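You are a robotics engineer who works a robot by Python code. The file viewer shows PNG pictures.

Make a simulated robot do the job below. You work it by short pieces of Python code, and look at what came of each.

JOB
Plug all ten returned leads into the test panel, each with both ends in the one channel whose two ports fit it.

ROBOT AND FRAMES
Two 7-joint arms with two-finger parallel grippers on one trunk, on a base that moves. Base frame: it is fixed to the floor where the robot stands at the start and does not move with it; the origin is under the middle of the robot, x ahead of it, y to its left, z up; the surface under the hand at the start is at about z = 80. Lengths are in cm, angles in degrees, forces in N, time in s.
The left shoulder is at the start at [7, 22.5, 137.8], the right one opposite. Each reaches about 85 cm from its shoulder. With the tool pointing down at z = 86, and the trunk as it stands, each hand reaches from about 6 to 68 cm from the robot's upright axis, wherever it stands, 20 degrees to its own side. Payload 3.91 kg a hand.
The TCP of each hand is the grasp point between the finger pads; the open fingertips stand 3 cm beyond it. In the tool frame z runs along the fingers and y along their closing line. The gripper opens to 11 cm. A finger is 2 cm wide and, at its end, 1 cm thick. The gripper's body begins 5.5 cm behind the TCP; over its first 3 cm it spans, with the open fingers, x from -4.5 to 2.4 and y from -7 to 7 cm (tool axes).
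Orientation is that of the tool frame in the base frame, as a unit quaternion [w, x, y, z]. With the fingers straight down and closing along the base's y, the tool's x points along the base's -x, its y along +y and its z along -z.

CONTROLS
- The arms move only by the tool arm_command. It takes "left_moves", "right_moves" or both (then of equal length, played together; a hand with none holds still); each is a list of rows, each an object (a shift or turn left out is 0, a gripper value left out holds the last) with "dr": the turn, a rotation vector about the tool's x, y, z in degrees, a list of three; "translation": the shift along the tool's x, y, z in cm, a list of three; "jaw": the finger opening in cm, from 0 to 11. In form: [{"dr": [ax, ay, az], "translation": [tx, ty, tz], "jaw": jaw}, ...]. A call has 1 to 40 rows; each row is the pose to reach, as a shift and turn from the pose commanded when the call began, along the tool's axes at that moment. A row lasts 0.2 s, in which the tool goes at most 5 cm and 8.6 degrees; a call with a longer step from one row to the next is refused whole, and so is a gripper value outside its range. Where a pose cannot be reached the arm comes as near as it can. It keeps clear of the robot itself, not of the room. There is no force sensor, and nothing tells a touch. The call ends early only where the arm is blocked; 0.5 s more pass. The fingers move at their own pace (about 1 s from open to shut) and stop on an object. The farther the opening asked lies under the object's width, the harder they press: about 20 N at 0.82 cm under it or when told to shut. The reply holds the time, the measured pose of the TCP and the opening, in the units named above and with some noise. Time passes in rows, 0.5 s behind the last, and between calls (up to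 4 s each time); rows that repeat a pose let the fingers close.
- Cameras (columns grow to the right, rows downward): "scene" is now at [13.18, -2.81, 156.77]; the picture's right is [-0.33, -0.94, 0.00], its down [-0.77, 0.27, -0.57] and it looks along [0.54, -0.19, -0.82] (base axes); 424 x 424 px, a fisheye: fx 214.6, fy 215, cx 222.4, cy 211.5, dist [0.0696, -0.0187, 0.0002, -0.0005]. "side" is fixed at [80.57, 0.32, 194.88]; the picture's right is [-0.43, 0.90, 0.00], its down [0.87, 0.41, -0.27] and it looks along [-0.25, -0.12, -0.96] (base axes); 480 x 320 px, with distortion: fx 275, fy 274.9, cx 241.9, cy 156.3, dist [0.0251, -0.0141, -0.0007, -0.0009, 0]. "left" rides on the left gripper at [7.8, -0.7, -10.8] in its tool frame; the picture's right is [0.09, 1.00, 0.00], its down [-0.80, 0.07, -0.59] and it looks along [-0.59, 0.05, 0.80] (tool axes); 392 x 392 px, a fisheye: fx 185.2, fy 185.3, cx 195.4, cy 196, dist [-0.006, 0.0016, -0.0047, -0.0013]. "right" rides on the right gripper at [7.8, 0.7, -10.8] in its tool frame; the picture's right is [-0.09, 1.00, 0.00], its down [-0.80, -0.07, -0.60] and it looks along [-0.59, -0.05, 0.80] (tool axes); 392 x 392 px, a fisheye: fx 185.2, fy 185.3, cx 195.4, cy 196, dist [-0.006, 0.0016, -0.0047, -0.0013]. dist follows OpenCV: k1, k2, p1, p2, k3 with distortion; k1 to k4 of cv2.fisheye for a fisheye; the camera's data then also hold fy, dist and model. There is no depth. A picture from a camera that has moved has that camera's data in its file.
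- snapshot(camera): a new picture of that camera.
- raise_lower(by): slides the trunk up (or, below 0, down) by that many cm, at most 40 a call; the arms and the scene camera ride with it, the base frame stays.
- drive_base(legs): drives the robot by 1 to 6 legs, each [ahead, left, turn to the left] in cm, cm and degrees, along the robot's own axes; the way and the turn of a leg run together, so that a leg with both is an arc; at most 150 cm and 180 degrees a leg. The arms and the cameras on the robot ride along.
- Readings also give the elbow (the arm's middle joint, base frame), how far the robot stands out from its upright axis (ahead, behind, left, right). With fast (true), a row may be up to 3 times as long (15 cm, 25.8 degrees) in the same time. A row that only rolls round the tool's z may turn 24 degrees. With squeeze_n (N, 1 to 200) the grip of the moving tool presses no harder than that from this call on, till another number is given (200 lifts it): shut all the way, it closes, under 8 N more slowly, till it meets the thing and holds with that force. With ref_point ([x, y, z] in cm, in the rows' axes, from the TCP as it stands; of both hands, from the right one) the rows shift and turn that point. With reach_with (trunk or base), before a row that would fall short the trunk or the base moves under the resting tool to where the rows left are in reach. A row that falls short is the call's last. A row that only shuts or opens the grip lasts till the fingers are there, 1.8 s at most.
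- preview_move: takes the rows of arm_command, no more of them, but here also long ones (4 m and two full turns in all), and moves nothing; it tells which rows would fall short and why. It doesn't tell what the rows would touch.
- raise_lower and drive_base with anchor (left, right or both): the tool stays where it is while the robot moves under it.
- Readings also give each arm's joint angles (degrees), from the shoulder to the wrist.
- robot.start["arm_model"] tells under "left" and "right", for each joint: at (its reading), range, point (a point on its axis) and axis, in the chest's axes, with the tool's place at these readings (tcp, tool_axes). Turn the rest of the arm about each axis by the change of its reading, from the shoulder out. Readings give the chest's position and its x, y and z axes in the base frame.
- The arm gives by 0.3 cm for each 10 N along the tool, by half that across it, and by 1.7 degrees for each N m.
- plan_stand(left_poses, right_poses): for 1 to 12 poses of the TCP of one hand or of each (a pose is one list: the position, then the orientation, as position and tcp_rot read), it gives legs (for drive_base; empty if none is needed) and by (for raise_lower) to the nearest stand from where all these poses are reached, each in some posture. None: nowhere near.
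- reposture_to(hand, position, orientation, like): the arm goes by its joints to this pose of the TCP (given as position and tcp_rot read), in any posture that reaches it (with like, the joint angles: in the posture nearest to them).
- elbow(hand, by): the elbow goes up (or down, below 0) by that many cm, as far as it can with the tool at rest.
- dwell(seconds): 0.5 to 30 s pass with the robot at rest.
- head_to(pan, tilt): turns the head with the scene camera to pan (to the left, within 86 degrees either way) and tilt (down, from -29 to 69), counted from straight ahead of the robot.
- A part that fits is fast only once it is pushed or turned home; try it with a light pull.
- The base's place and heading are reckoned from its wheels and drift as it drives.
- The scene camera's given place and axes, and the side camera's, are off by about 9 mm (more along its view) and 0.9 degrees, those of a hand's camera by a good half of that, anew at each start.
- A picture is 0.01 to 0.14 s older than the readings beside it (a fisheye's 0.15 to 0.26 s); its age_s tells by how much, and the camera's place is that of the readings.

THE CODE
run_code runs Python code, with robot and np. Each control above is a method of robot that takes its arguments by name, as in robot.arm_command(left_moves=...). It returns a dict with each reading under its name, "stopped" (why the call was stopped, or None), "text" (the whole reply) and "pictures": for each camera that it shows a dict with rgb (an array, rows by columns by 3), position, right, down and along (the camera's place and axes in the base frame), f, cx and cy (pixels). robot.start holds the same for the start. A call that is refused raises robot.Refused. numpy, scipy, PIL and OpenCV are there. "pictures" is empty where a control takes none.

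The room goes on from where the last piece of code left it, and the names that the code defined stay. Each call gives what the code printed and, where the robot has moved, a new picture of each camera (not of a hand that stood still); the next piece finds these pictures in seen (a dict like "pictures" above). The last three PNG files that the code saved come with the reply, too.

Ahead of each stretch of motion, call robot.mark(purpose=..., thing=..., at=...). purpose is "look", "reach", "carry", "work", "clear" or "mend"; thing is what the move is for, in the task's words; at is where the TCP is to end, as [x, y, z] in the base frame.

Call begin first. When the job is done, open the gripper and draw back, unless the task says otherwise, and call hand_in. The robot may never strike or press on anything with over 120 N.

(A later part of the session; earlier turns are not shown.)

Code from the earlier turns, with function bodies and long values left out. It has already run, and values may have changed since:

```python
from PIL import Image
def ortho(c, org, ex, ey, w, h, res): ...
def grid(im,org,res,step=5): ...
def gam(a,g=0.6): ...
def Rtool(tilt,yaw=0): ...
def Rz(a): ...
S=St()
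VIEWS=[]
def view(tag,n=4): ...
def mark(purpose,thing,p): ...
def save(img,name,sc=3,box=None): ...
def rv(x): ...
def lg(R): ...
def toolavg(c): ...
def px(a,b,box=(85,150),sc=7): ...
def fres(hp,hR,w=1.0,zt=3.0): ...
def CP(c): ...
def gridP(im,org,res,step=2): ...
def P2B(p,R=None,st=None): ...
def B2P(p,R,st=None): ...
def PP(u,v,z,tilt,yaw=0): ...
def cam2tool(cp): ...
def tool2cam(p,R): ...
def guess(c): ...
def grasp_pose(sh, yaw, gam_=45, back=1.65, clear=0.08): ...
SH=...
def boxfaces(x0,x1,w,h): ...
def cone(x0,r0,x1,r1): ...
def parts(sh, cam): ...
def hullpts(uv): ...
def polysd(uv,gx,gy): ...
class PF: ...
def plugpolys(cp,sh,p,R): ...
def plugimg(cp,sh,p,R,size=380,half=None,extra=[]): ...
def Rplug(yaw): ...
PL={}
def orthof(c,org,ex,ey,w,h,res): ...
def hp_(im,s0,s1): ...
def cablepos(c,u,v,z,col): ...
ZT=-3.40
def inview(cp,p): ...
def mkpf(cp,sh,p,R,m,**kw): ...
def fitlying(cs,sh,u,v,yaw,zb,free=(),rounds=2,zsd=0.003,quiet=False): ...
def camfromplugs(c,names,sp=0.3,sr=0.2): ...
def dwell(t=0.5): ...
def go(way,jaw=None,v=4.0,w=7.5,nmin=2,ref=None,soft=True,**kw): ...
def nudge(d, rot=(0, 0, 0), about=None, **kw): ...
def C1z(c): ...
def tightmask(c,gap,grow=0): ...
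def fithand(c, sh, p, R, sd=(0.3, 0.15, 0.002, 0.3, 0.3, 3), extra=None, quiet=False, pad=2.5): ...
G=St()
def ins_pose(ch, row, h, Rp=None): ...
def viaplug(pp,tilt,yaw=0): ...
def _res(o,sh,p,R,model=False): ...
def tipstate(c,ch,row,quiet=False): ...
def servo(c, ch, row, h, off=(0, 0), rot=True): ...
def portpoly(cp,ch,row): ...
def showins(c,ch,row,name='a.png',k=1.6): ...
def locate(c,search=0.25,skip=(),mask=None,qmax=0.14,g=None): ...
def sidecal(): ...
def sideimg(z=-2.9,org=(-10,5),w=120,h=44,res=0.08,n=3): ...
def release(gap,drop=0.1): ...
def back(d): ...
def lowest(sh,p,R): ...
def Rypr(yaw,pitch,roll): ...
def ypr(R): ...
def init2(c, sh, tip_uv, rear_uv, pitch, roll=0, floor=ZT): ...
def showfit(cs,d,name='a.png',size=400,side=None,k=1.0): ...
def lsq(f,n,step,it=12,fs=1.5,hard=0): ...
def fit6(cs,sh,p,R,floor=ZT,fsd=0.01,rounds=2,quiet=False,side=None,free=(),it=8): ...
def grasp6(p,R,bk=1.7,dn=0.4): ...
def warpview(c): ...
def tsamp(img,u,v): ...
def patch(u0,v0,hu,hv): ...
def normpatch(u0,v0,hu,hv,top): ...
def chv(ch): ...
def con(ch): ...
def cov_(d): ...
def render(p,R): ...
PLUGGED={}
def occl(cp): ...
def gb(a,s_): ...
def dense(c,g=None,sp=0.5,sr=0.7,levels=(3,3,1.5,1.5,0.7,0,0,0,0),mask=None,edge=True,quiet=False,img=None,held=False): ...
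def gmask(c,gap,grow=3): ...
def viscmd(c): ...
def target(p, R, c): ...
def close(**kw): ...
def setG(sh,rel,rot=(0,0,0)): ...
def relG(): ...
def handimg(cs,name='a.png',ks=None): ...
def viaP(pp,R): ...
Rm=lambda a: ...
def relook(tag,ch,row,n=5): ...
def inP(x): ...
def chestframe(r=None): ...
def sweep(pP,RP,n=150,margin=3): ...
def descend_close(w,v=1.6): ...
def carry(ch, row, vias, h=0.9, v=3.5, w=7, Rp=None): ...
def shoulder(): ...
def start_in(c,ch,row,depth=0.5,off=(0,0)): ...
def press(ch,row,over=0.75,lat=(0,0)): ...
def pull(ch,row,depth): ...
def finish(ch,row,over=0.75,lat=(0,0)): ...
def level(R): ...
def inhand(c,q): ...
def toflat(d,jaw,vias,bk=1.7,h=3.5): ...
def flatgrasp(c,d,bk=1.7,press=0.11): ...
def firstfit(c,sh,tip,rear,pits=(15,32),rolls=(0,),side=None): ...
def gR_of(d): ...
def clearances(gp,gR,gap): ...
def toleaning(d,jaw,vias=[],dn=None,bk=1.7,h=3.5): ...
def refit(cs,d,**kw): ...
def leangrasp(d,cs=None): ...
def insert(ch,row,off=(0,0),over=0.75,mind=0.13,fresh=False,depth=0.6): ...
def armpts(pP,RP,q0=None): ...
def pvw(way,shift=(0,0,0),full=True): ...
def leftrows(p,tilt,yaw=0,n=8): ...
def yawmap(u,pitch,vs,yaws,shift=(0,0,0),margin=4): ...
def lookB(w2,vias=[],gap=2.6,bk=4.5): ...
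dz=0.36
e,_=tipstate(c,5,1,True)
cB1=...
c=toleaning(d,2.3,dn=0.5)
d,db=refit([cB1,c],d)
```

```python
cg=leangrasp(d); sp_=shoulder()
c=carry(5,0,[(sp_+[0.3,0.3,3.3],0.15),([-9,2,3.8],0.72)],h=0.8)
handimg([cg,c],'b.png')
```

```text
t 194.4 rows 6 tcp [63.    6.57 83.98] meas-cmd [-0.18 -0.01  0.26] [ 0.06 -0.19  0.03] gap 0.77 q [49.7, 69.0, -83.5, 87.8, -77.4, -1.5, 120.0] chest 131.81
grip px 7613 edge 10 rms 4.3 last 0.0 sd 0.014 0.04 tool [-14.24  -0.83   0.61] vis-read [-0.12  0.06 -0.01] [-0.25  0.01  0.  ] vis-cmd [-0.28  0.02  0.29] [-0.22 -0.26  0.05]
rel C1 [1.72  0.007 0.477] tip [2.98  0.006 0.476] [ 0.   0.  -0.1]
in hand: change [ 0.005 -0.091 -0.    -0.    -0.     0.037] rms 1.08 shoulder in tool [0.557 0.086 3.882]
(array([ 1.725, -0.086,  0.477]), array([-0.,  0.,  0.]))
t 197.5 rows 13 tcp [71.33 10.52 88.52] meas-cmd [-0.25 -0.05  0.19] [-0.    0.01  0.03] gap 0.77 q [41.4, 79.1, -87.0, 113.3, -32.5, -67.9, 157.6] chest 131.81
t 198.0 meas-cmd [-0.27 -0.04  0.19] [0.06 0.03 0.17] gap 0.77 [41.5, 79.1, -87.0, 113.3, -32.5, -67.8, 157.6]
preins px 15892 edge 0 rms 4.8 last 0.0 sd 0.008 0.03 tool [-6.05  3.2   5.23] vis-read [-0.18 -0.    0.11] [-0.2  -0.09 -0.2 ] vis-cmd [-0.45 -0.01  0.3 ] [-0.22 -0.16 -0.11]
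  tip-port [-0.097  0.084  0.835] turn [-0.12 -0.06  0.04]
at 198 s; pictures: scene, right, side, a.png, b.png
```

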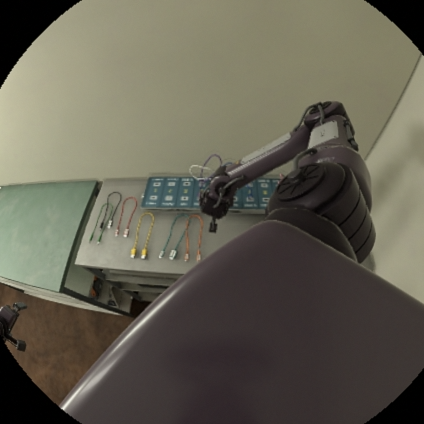

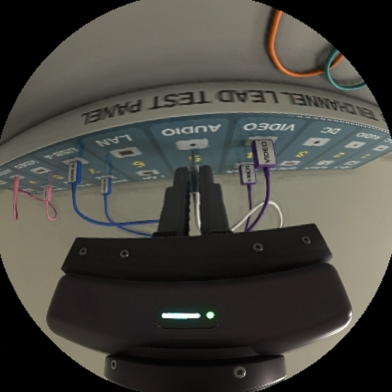

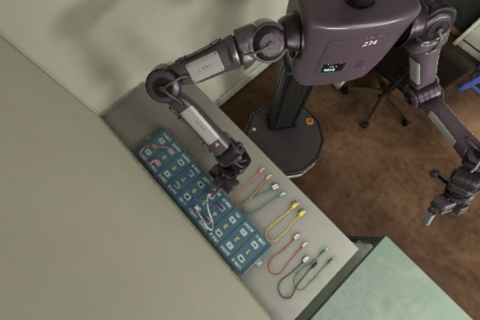

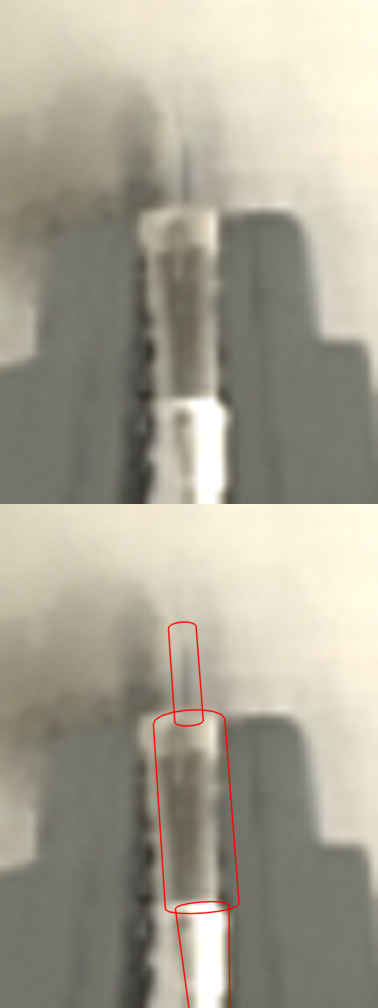

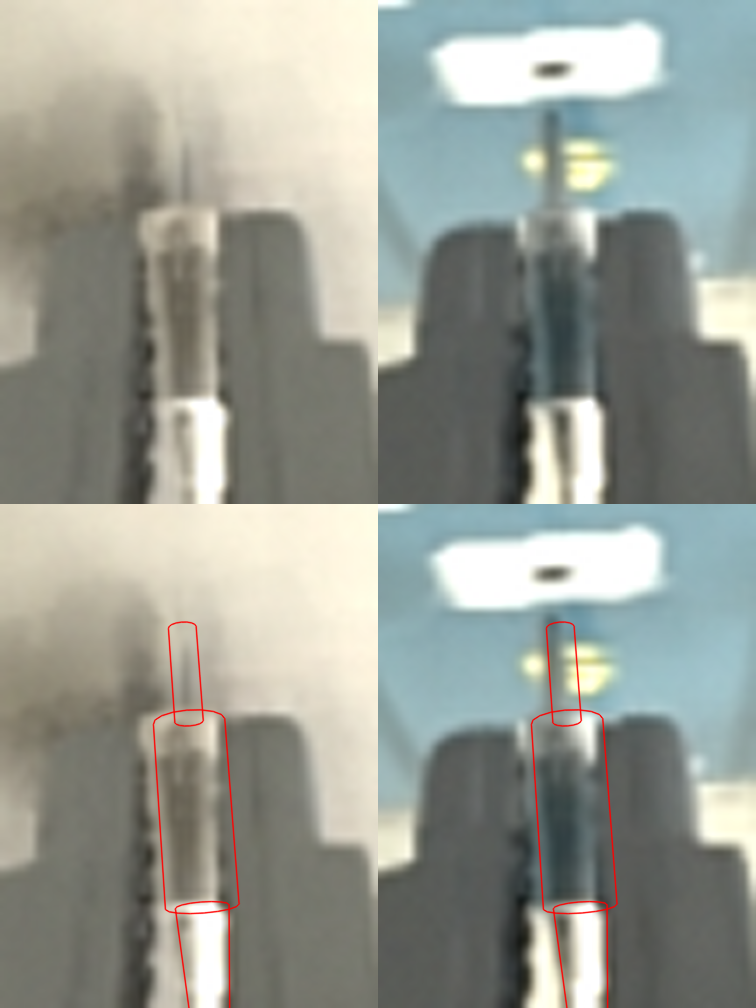

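```python
import inspect
setG(SH['AUD'],[1.725,0.005,0.477],(0,0,0)); tipstate(VIEWS[-1],5,0)
print(insert(5,0))
```

```text
tip-port [-0.098 -0.006  0.835] turn [-0.08 -0.03  0.04]
t 199.4 rows 6 tcp [71.64 10.68 87.2 ] meas-cmd [-0.03  0.08  0.3 ] [-0.04 -0.52  0.16] gap 0.77 q [41.3, 77.8, -89.4, 111.2, -26.6, -67.9, 153.9] chest 131.81
in px 13853 edge 2 rms 4.7 last 0.002 sd 0.009 0.03 tool [-5.84  3.23  4.07] vis-read [-0.29 -0.01  0.18] [-0.19 -0.   -0.23] vis-cmd [-0.34 -0.    0.57] [-0.26 -0.57 -0.1 ]
  tip-port [ 0.14   0.024 -0.313] turn [-0.04 -0.41  0.01]
t 200.7 rows 6 tcp [71.53 10.57 86.46] meas-cmd [-0.22 -0.02  0.94] [-0.01 -1.63 -0.36] gap 0.77 q [40.9, 76.5, -90.3, 109.4, -23.9, -68.1, 152.5] chest 131.92
home px 11486 edge 2 rms 4.5 last 0.002 sd 0.011 0.04 tool [-5.89  3.25  3.14] vis-read [-0.17  0.06  0.04] [-0.23  0.1  -0.17] vis-cmd [-0.46  0.02  1.03] [-0.21 -1.57 -0.52]
  tip-port [ 0.116  0.031 -1.226] turn [ 0.01 -0.71 -0.4 ]
t 201.4 rows 3 tcp [71.56 10.55 86.5 ] meas-cmd [-0.11 -0.04  0.06] [-0.09  0.09  0.31] gap 0.77 q [40.8, 77.4, -89.8, 110.3, -24.8, -67.2, 152.5] chest 131.87
pull px 11759 edge 0 rms 4.5 last 0.002 sd 0.011 0.04 tool [-5.88  3.25  3.16] vis-read [-0.27  0.03  0.06] [-0.15 -0.52 -0.67] vis-cmd [-0.38  0.02  0.12] [-0.3  -0.35 -0.38]
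  tip-port [ 0.086  0.029 -1.228] turn [-0.08 -0.2  -0.26]
HOME, depth 1.226 -> 1.228
True
at 201 s; pictures: scene, right, side, a.png
```

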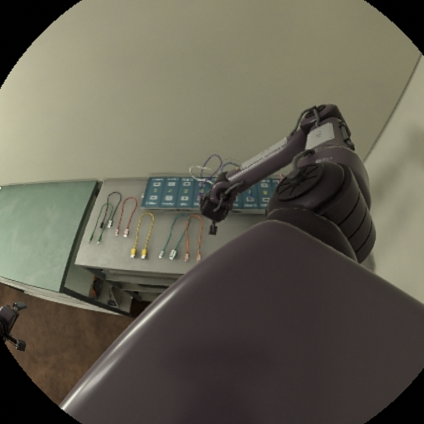

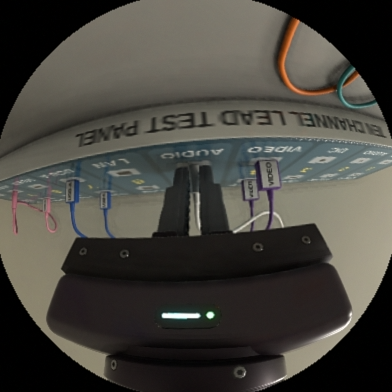

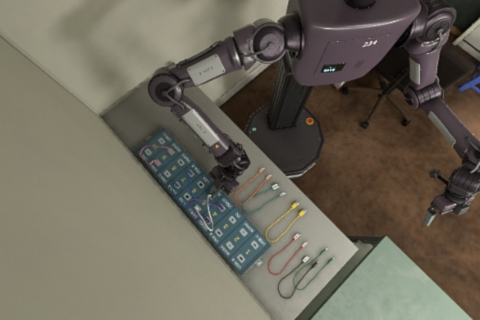

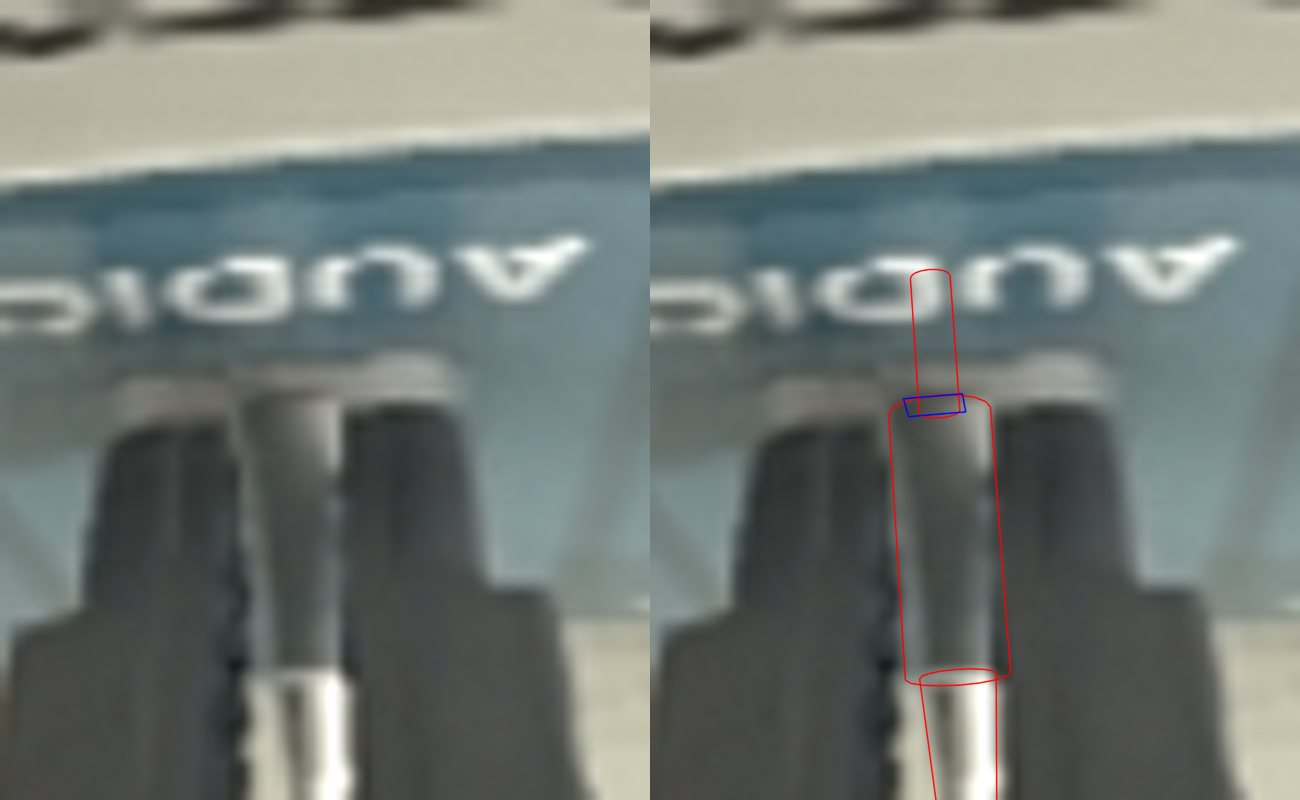

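```python
Image.fromarray(sideimg(n=6)).save('c.png')
print({k:(round(v['u'],2),round(v['v'],2),round(v['yaw'],1)) for k,v in PL.items()})
print([(c['i'],c['tag'],cam2tool(c['cp'])[0].round(0).tolist()) for c in VIEWS if 'cp' in c and c['tag'] in ('prepick','B','grip')])
print(shoulder(), B2P(S.p,S.R))
```

```text
{'blueR': (np.float64(-28.69), np.float64(-4.13), np.float64(0.8)), 'blueL': (np.float64(-28.69), np.float64(0.07), np.float64(0.8)), 'purpL': (np.float64(-27.82), np.float64(-10.56), np.float64(-7.5)), 'oraR': (np.float64(-27.82), np.float64(8.94), np.float64(4.0)), 'tealV': (np.float64(-27.1), np.float64(18.47), np.float64(-17.3)), 'purpR': (np.float64(-28.41), np.float64(-14.74), np.float64(-7.2)), 'oraL': (np.float64(-27.65), np.float64(13.18), np.float64(2.5)), 'tealC': (np.float64(-26.81), np.float64(22.56), np.float64(-18.7)), 'pinkA': (np.float64(-26.34), np.float64(-30.11), np.float64(7.6)), 'pinkJ': (np.float64(-26.89), np.float64(-25.93), np.float64(7.4)), 'whiteC': (np.float64(-14.74), np.float64(-38.08), np.float64(-17.4)), 'whiteJ': (np.float64(-13.36), np.float64(-34.1), np.float64(-17.1))}
[(5, 'prepick', [-25.0, -4.0, 4.0]), (10, 'grip', [-26.0, -4.0, -1.0]), (19, 'B', [-8.0, -11.0, 12.0]), (20, 'prepick', [-15.0, -3.0, 4.0]), (22, 'grip', [-13.0, -3.0, 1.0]), (29, 'prepick', [-23.0, -30.0, 3.0]), (30, 'grip', [-23.0, -30.0, -1.0]), (36, 'B', [-12.0, -25.0, 9.0]), (37, 'prepick', [-15.0, -19.0, 3.0]), (40, 'grip', [-14.0, -19.0, 0.0]), (45, 'prepick', [-24.0, -11.0, 3.0]), (46, 'grip', [-25.0, -11.0, -0.0]), (51, 'B', [-9.0, 4.0, 10.0]), (52, 'prepick', [-14.0, -4.0, 4.0]), (53, 'grip', [-12.0, -3.0, 1.0]), (59, 'prepick', [-12.0, -39.0, 2.0]), (60, 'grip', [-12.0, -39.0, -1.0]), (68, 'B', [-11.0, 5.0, 10.0]), (69, 'prepick', [-15.0, -2.0, 4.0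]), (70, 'grip', [-14.0, -1.0, 1.0])]
[-3.15770912  3.24539915 -0.10527414] (array([-5.50039028,  3.23354854,  3.04045325]), array([[-0.70907179, -0.00199949,  0.70513346],
       [ 0.00130939,  0.99999052,  0.0041523 ],
       [-0.70513508,  0.00386757, -0.70906245]]))
at 201 s; pictures: c.png
```

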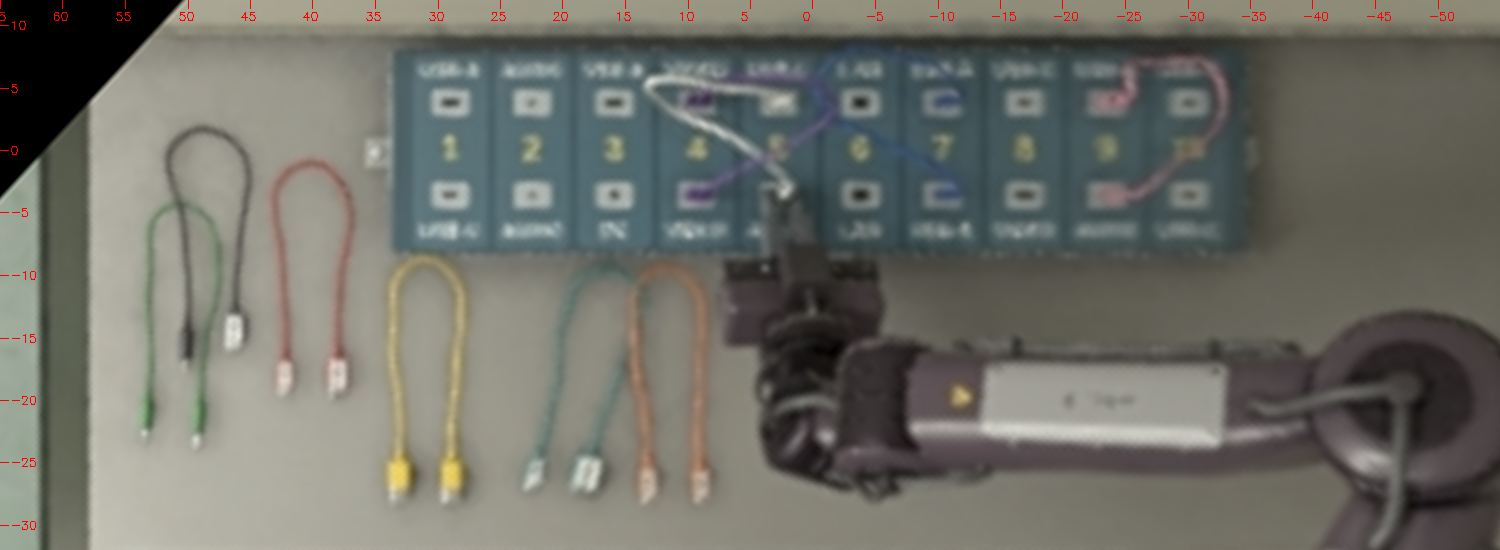

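```python
ims=[]
for i in (51,68,69,len(VIEWS)-4):
    c=VIEWS[i]; o=[-17,14,ZT+0.3]
    im=ortho(CP(c),o,[0,-1,0],[-1,0,0],18,24,0.045); ims.append(grid(gam(np.clip(im*1.5,0,255),0.8),o,0.045,2))
Image.fromarray(np.hstack(ims)).save('a.png')
save(gam(VIEWS[68]['rgb'],0.8),'b.png',3)
```

```text
at 201 s; pictures: a.png, b.png
```

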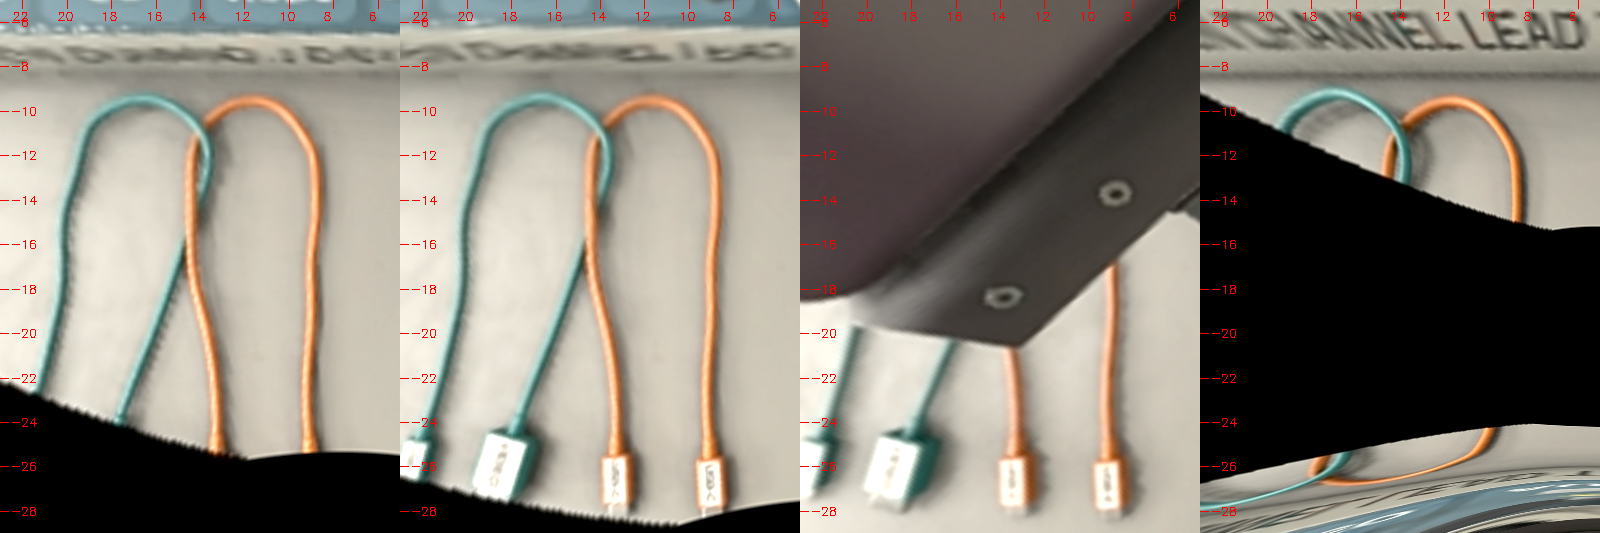

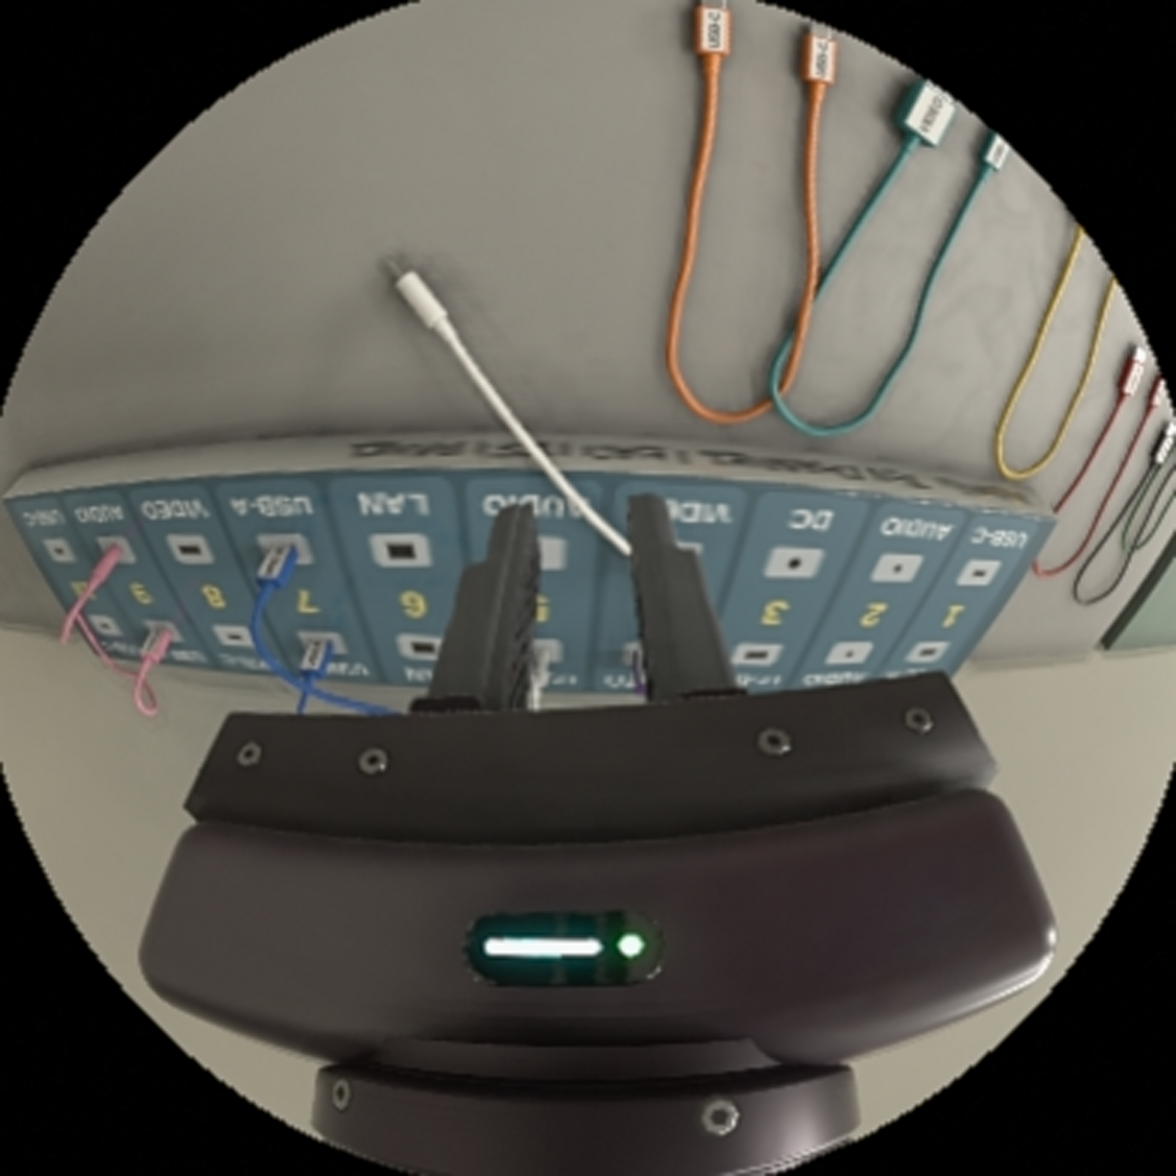

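```python
def flatgrasp(c,d,bk=1.7,press=0.11,zr=(0.1,0.3)):
    gp,gR=grasp_pose((d['u'],d['v']),d['yaw'],back=bk,clear=0.0)
    t=cam2tool(c['cp']); cm=B2P(*c['cmd'],c['stand']); D=0.5*(t[0]-cm[0])+0.5*S.DP; D[2]=np.clip(D[2],*zr)+press
    w=P2B(gp-D,Rz(0.15)@gR); mark('reach',S.thing,w[0]); descend_close(w)
    cg=view('grip',6); dense(cg,guess(cg),sr=0.2); print('C1z',C1z(cg).round(3),'tcp z read',toolavg(cg)[0][2].round(2))
    setG(d['sh'],[bk,0,d['sh']['H']/2-0.012],(0,0.3,0)); G.p,G.R=fithand(cg,G.sh,G.p,G.R,sd=(0.3,0.03,0.002,0.3,0.3,0.3)); print(relG()); handimg([cg]); return cg
d=dict(PL['oraR']); d['sh']=SH['USBC']
gp,gR=grasp_pose((d['u'],d['v']),d['yaw'],back=1.63,clear=0.0)
vias=[back(4),PP(-16,6,7,5,8)]
print(pvw(vias+[P2B(gp+[0.3,0,3.5]-S.DP,gR)]), pvw([P2B(gp-S.DP,gR)]))
```

```text
every row is in reach every row is in reach
at 201 s; pictures: scene, side
```

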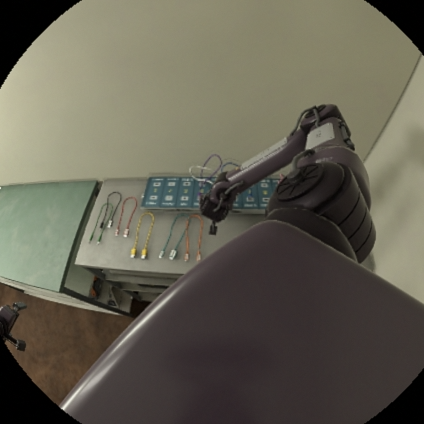

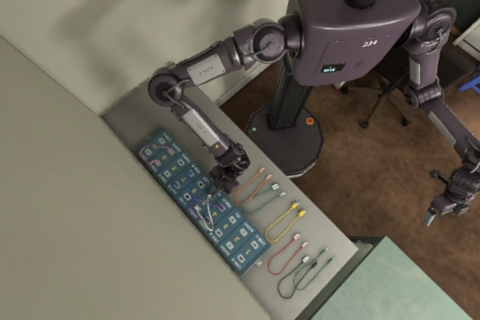

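```python
release(2.6); S.thing='orange USB-C to USB-C lead'
vias=[back(4),PP(-16,6,7,5,8)]
c,d2=toflat(d,2.6,vias,1.63)
```

```text
t 202.4 rows 2 tcp [71.57 10.53 86.65] meas-cmd [-0.11 -0.06  0.31] [-0.1  -0.32 -0.11] gap 2.54 q [40.6, 76.9, -89.3, 110.0, -25.7, -67.8, 153.5] chest 131.74
t 206.1 rows 16 tcp [52.88 16.76 86.21] meas-cmd [-0.13  0.1   0.14] [ 0.16 -0.24  0.42] gap 2.54 q [41.6, 57.8, -69.2, 81.2, -81.5, 21.2, 155.7] chest 131.71
prepick px 1872 edge 16 rms 6.3 last 0.002 sd 0.034 0.07 tool [-24.55   9.23   2.79] vis-read [-0.12 -0.07 -0.07] [-0.04 -0.17 -0.02] vis-cmd [-0.33  0.08  0.12] [ 0.07 -0.42  0.33]
u -27.782 v 8.865 yaw 4.4 bottom -3.401 axis -3.101 top -2.801 {} rms 0.72 sd [0.004 0.004 0.115 0.003] 1
at 206 s; pictures: scene, right, side, a.png
```

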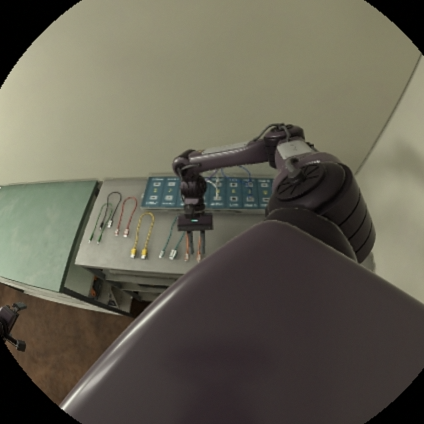

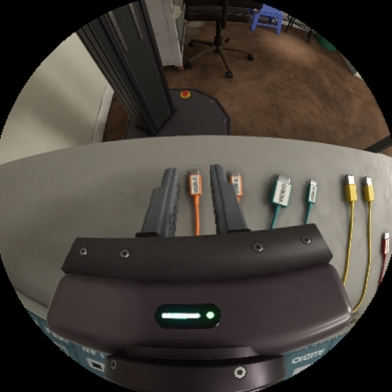

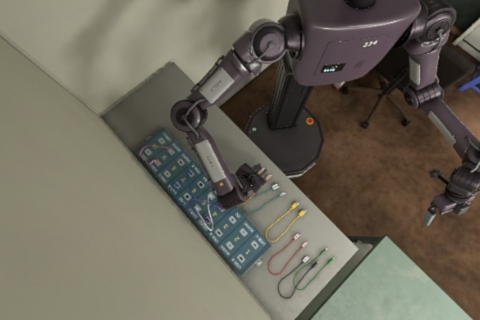

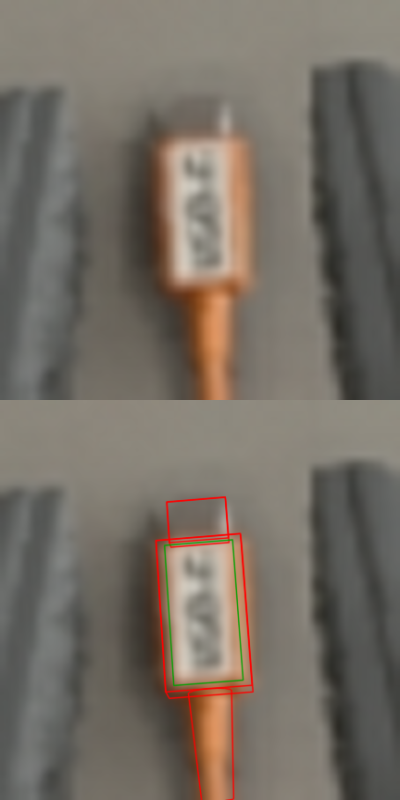

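```python
cg=flatgrasp(c,d2,1.63)
save(gam(c['rgb'][150:260,250:392],0.8),'b.png',7)
```

```text
t 207.9 rows 6 tcp [52.61 16.64 82.85] meas-cmd [-0.16  0.07  0.32] [ 0.01 -0.02 -0.07] gap 1.07 q [44.8, 54.3, -78.8, 74.7, -76.3, 24.0, 153.1] chest 131.92
grip px 548 edge 13 rms 3.1 last 0.028 sd 0.1 0.2 tool [-24.6    9.13  -0.48] vis-read [-0.08  0.01  0.08] [0.09 0.   0.12] vis-cmd [-0.15  0.07  0.39] [ 0.06 -0.06  0.09]
C1z 0.086 tcp z read 82.84
in hand: change [ 0.117  0.009 -0.     0.114  0.026 -0.048] rms 0.75 shoulder in tool [ 0.439 -0.009  4.033]
(array([1.747, 0.009, 0.287]), array([ 0.1,  0.3, -0. ]))
at 208 s; pictures: scene, right, side, a.png, b.png
```

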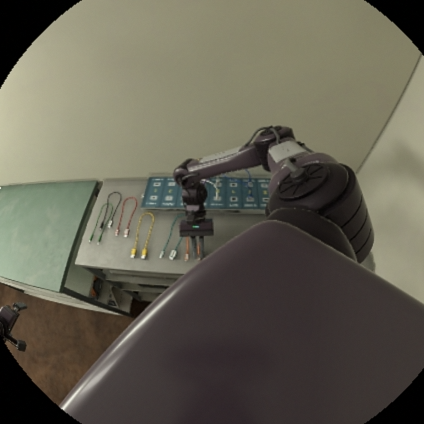

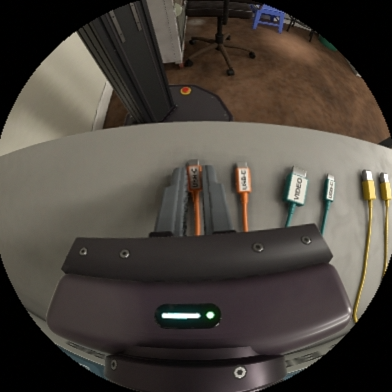

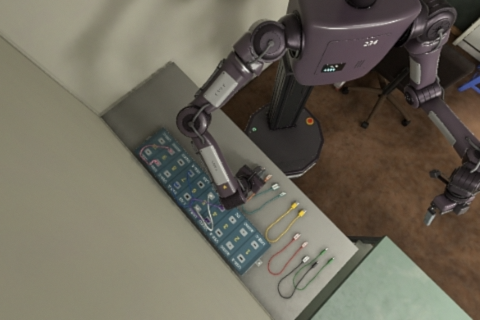

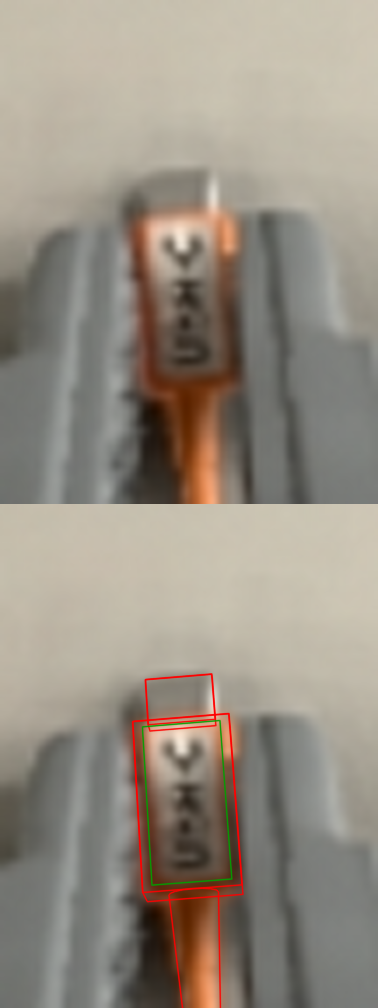

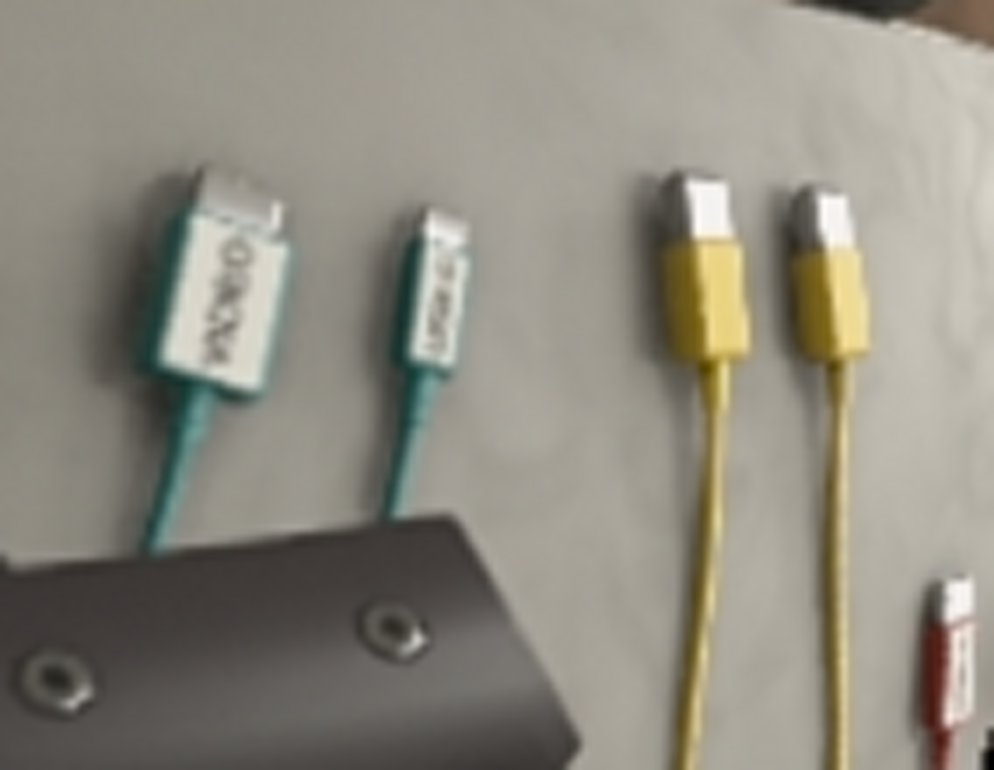

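```python
way=[viaP([-26.5,6,-0.9],Rtool(-42,5)),viaP([-22.5,-13,0.3],Rtool(-25,8)),viaP([-19,-34,2.5],Rtool(5,8))]
print(pvw(way))
mark('carry',S.thing,P2B(ins_pose(10,1,0.9)[0]))
go(way,ref=G.p,v=3.2,w=7)
c=view('mid',6); dense(c,guess(c),sr=0.7,held=True)
Image.fromarray(sideimg()).save('c.png'); save(gam(c['rgb'],0.8),'b.png',3)
```

```text
every row is in reach
t 211.7 rows 17 tcp [ 57.89 -26.49  90.11] meas-cmd [-0.09  0.02  0.15] [ 0.18 -0.15  0.27] gap 1.06 q [30.8, 124.3, -122.8, 114.8, 2.0, 1.8, 120.3] chest 132.05
mid px 1536 edge 8 rms 4.8 last 0.0 sd 0.067 0.15 tool [-19.21 -33.95   6.79] vis-read [-0.24  0.06  0.12] [-0.06  0.14 -0.03] vis-cmd [-0.3   0.03  0.24] [ 0.07 -0.03  0.2 ]
at 212 s; pictures: scene, right, side, c.png, b.png
```

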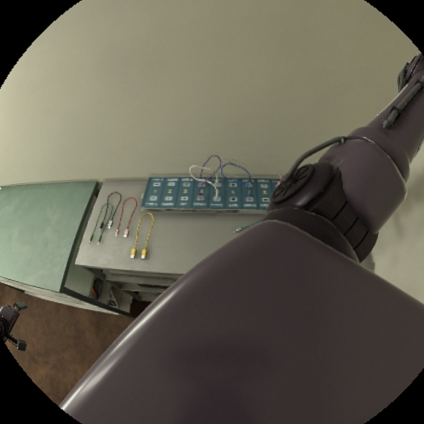

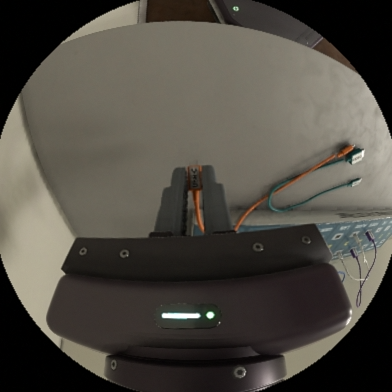

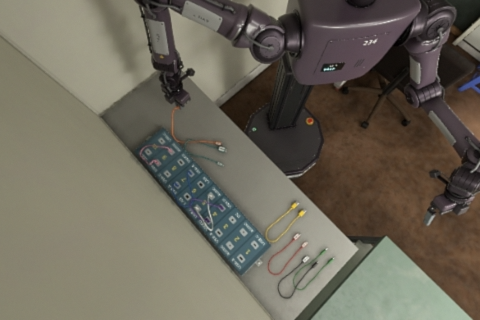

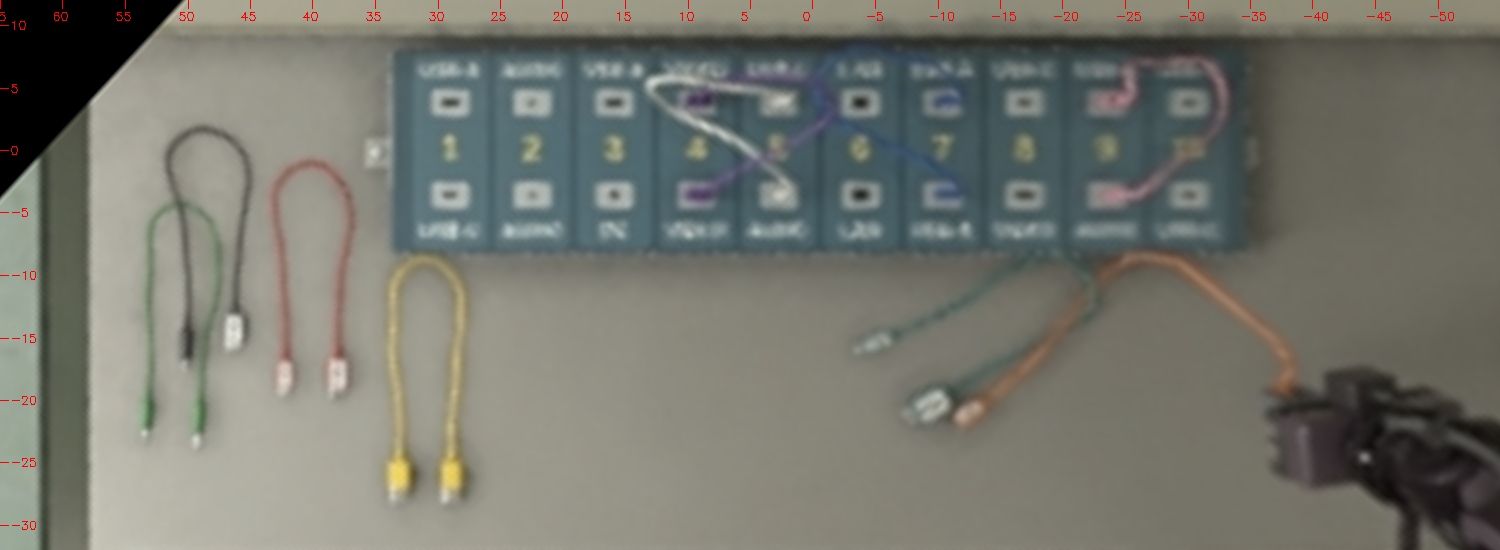

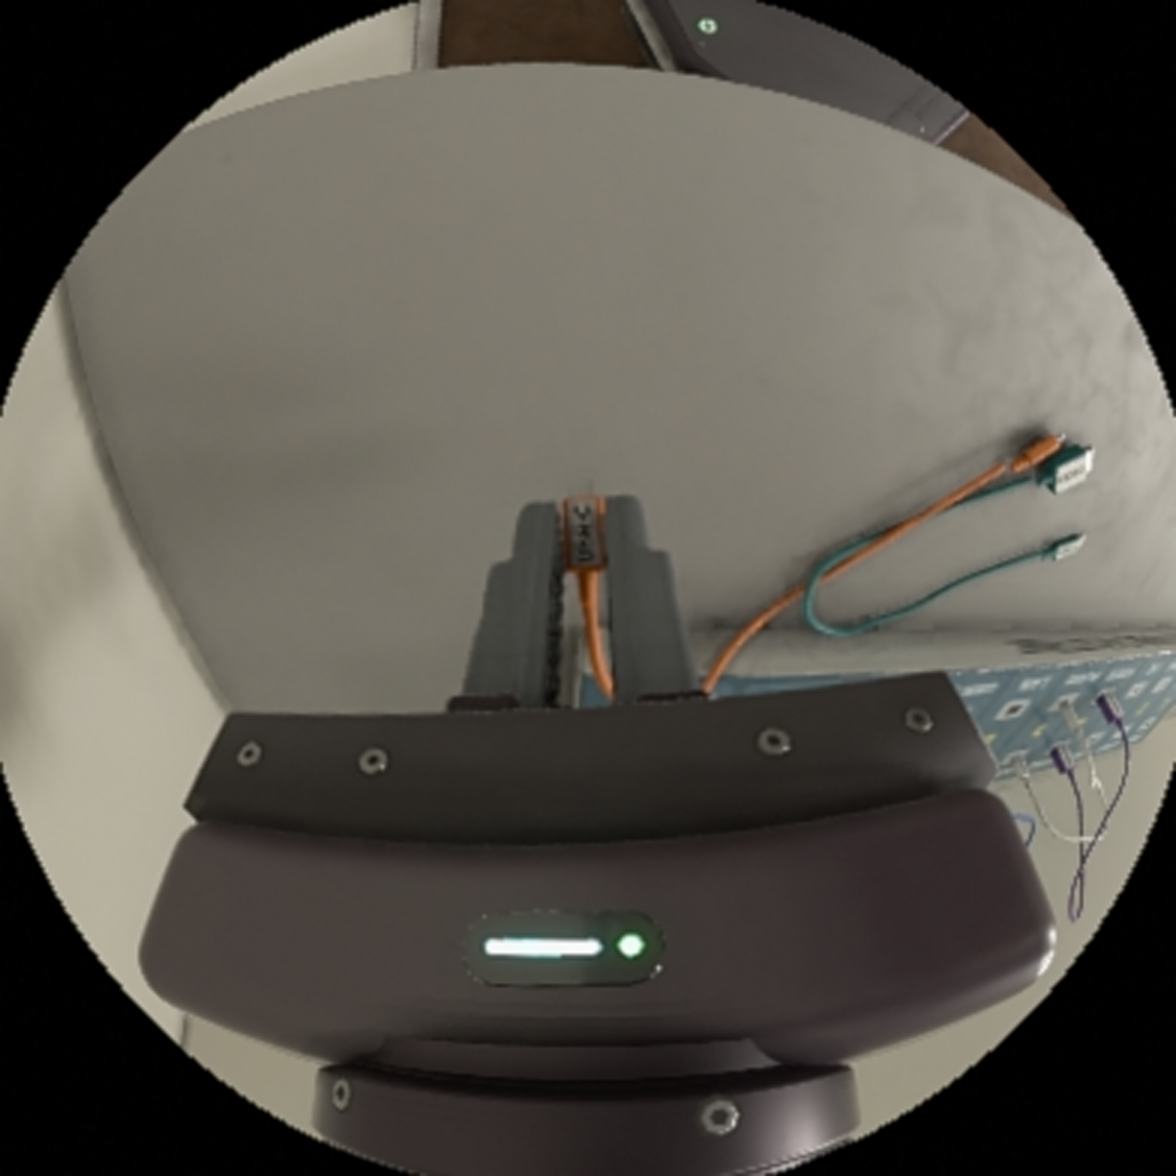

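```python
print([k for k in S.r if 'elbow' in k], S.r.get('right_elbow'))
handimg([cg,c])
```

```text
['left_elbow', 'right_elbow'] [39.43, -41.77, 144.55]
at 212 s; pictures: a.png
```

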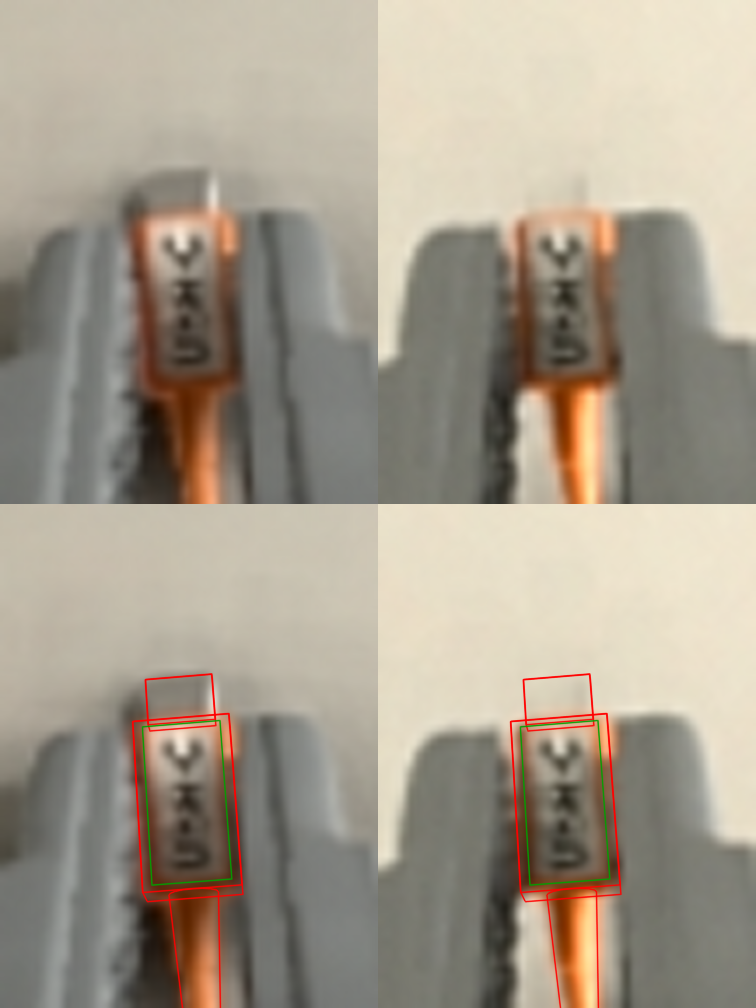

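```python
print(inP(S.r['right_elbow']).round(1))
ip,iR=ins_pose(10,1,0.9); q=S.r['right_joint angles']
print(armpts(ip,iR,q)); sweep(ip,iR)
tp,tR=B2P(S.p,S.R); Rm=lambda a:rv(a*lg(iR@tR.T))@tR
way=[viaP(p,Rm(a)) for p,a in [([-8,-35,4.0],0.65),([0.5,-32.3,3.2],0.97)]]+[P2B(ip-S.DI,iR)]
print(pvw(way))
for w in way: print(armpts(*B2P(*w),q))
```

```text
[-24.9 -31.9  61.2]
(array([  50.,  107., -132.,   98.,   25.,  -27.,  127.]), np.float64(0.0), array([[-21.3, -32.1,  52.4],
       [-15.6, -31.5,  24.4],
       [-12.3, -28.8,  18.2],
       [ -8.4, -28.8,  14.3]]))
   [  74.  116. -144.   98.   18.  -23.  115.] elbow [-26. -36.  51.]
   [ 105.  143. -141.   99.   -3.  -20.   85.] elbow [-38. -39.  41.]
   [  40.  105. -126.   98.   27.  -28.  130.] elbow [-20. -31.  53.]
   [  10.  102. -102.   97.   31.  -30.  137.] elbow [-18. -28.  53.]
   [106.  65. 136.  96.  40. -42. 163.] elbow [-12. -16.  51.]
every row is in reach
(array([  43.,  123., -133.,  109.,   22.,  -12.,  119.]), np.float64(0.0), array([[-26.6, -34.3,  58.9],
       [-22.5, -36.7,  30.7],
       [-19.4, -35.3,  24. ],
       [-16.6, -35.2,  19.3]]))
(array([  51.,  114., -136.,  101.,   29.,  -22.,  122.]), np.float64(0.0), array([[-23.7, -33.7,  54.4],
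       [-18.7, -34.7,  26.3],
       [-15. , -32.3,  20.2],
       [-11.2, -32.3,  16.2]]))
(array([  50.,  106., -132.,   97.,   25.,  -27.,  127.]), np.float64(0.0), array([[-21. , -31.9,  52.1],
       [-15.2, -31.4,  24.1],
       [-11.9, -28.7,  17.9],
       [ -8.1, -28.7,  14. ]]))
at 212 s; pictures: scene, side
```

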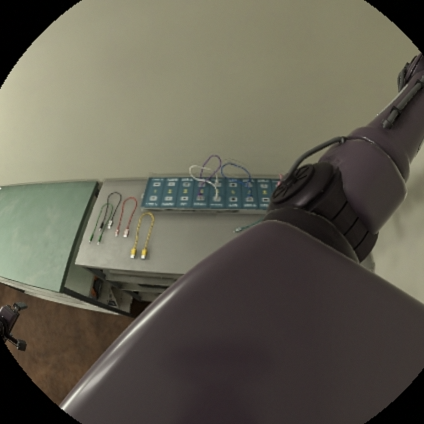

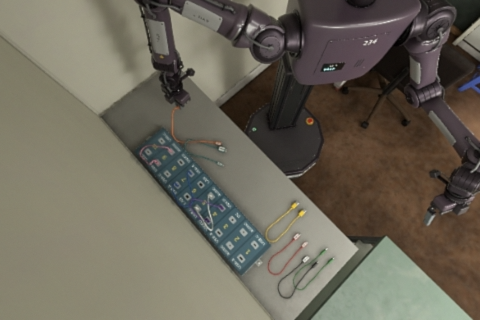

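```python
c=carry(10,1,[([-8,-35,4.0],0.65),([0.5,-32.3,3.2],0.97)],h=0.9)
showins(c,10,1); Image.fromarray(sideimg()).save('c.png'); save(gam(c['rgb'],0.8),'b.png',3)
```

```text
t 214.3 rows 10 tcp [ 78.2  -21.3   88.03] meas-cmd [-0.16  0.08  0.22] [ 0.27 -0.14 -0.01] gap 1.06 q [41.4, 106.1, -126.7, 98.1, 27.9, -27.1, 129.0] chest 131.69
t 214.8 meas-cmd [-0.11  0.09  0.19] [ 0.27 -0.14 -0.01] gap 1.06 [41.5, 106.0, -126.7, 98.0, 27.7, -27.0, 129.0]
preins px 27238 edge 2 rms 4.8 last 0.001 sd 0.007 0.03 tool [  0.99 -28.82   4.59] vis-read [-0.32 -0.18  0.05] [-0.21 -0.12 -0.09] vis-cmd [-0.44 -0.13  0.19] [-0.02 -0.25 -0.15]
  tip-port [-0.078 -0.022  0.824] turn [ 0.08 -0.15 -0.  ]
at 215 s; pictures: scene, right, side, a.png, c.png, b.png
```

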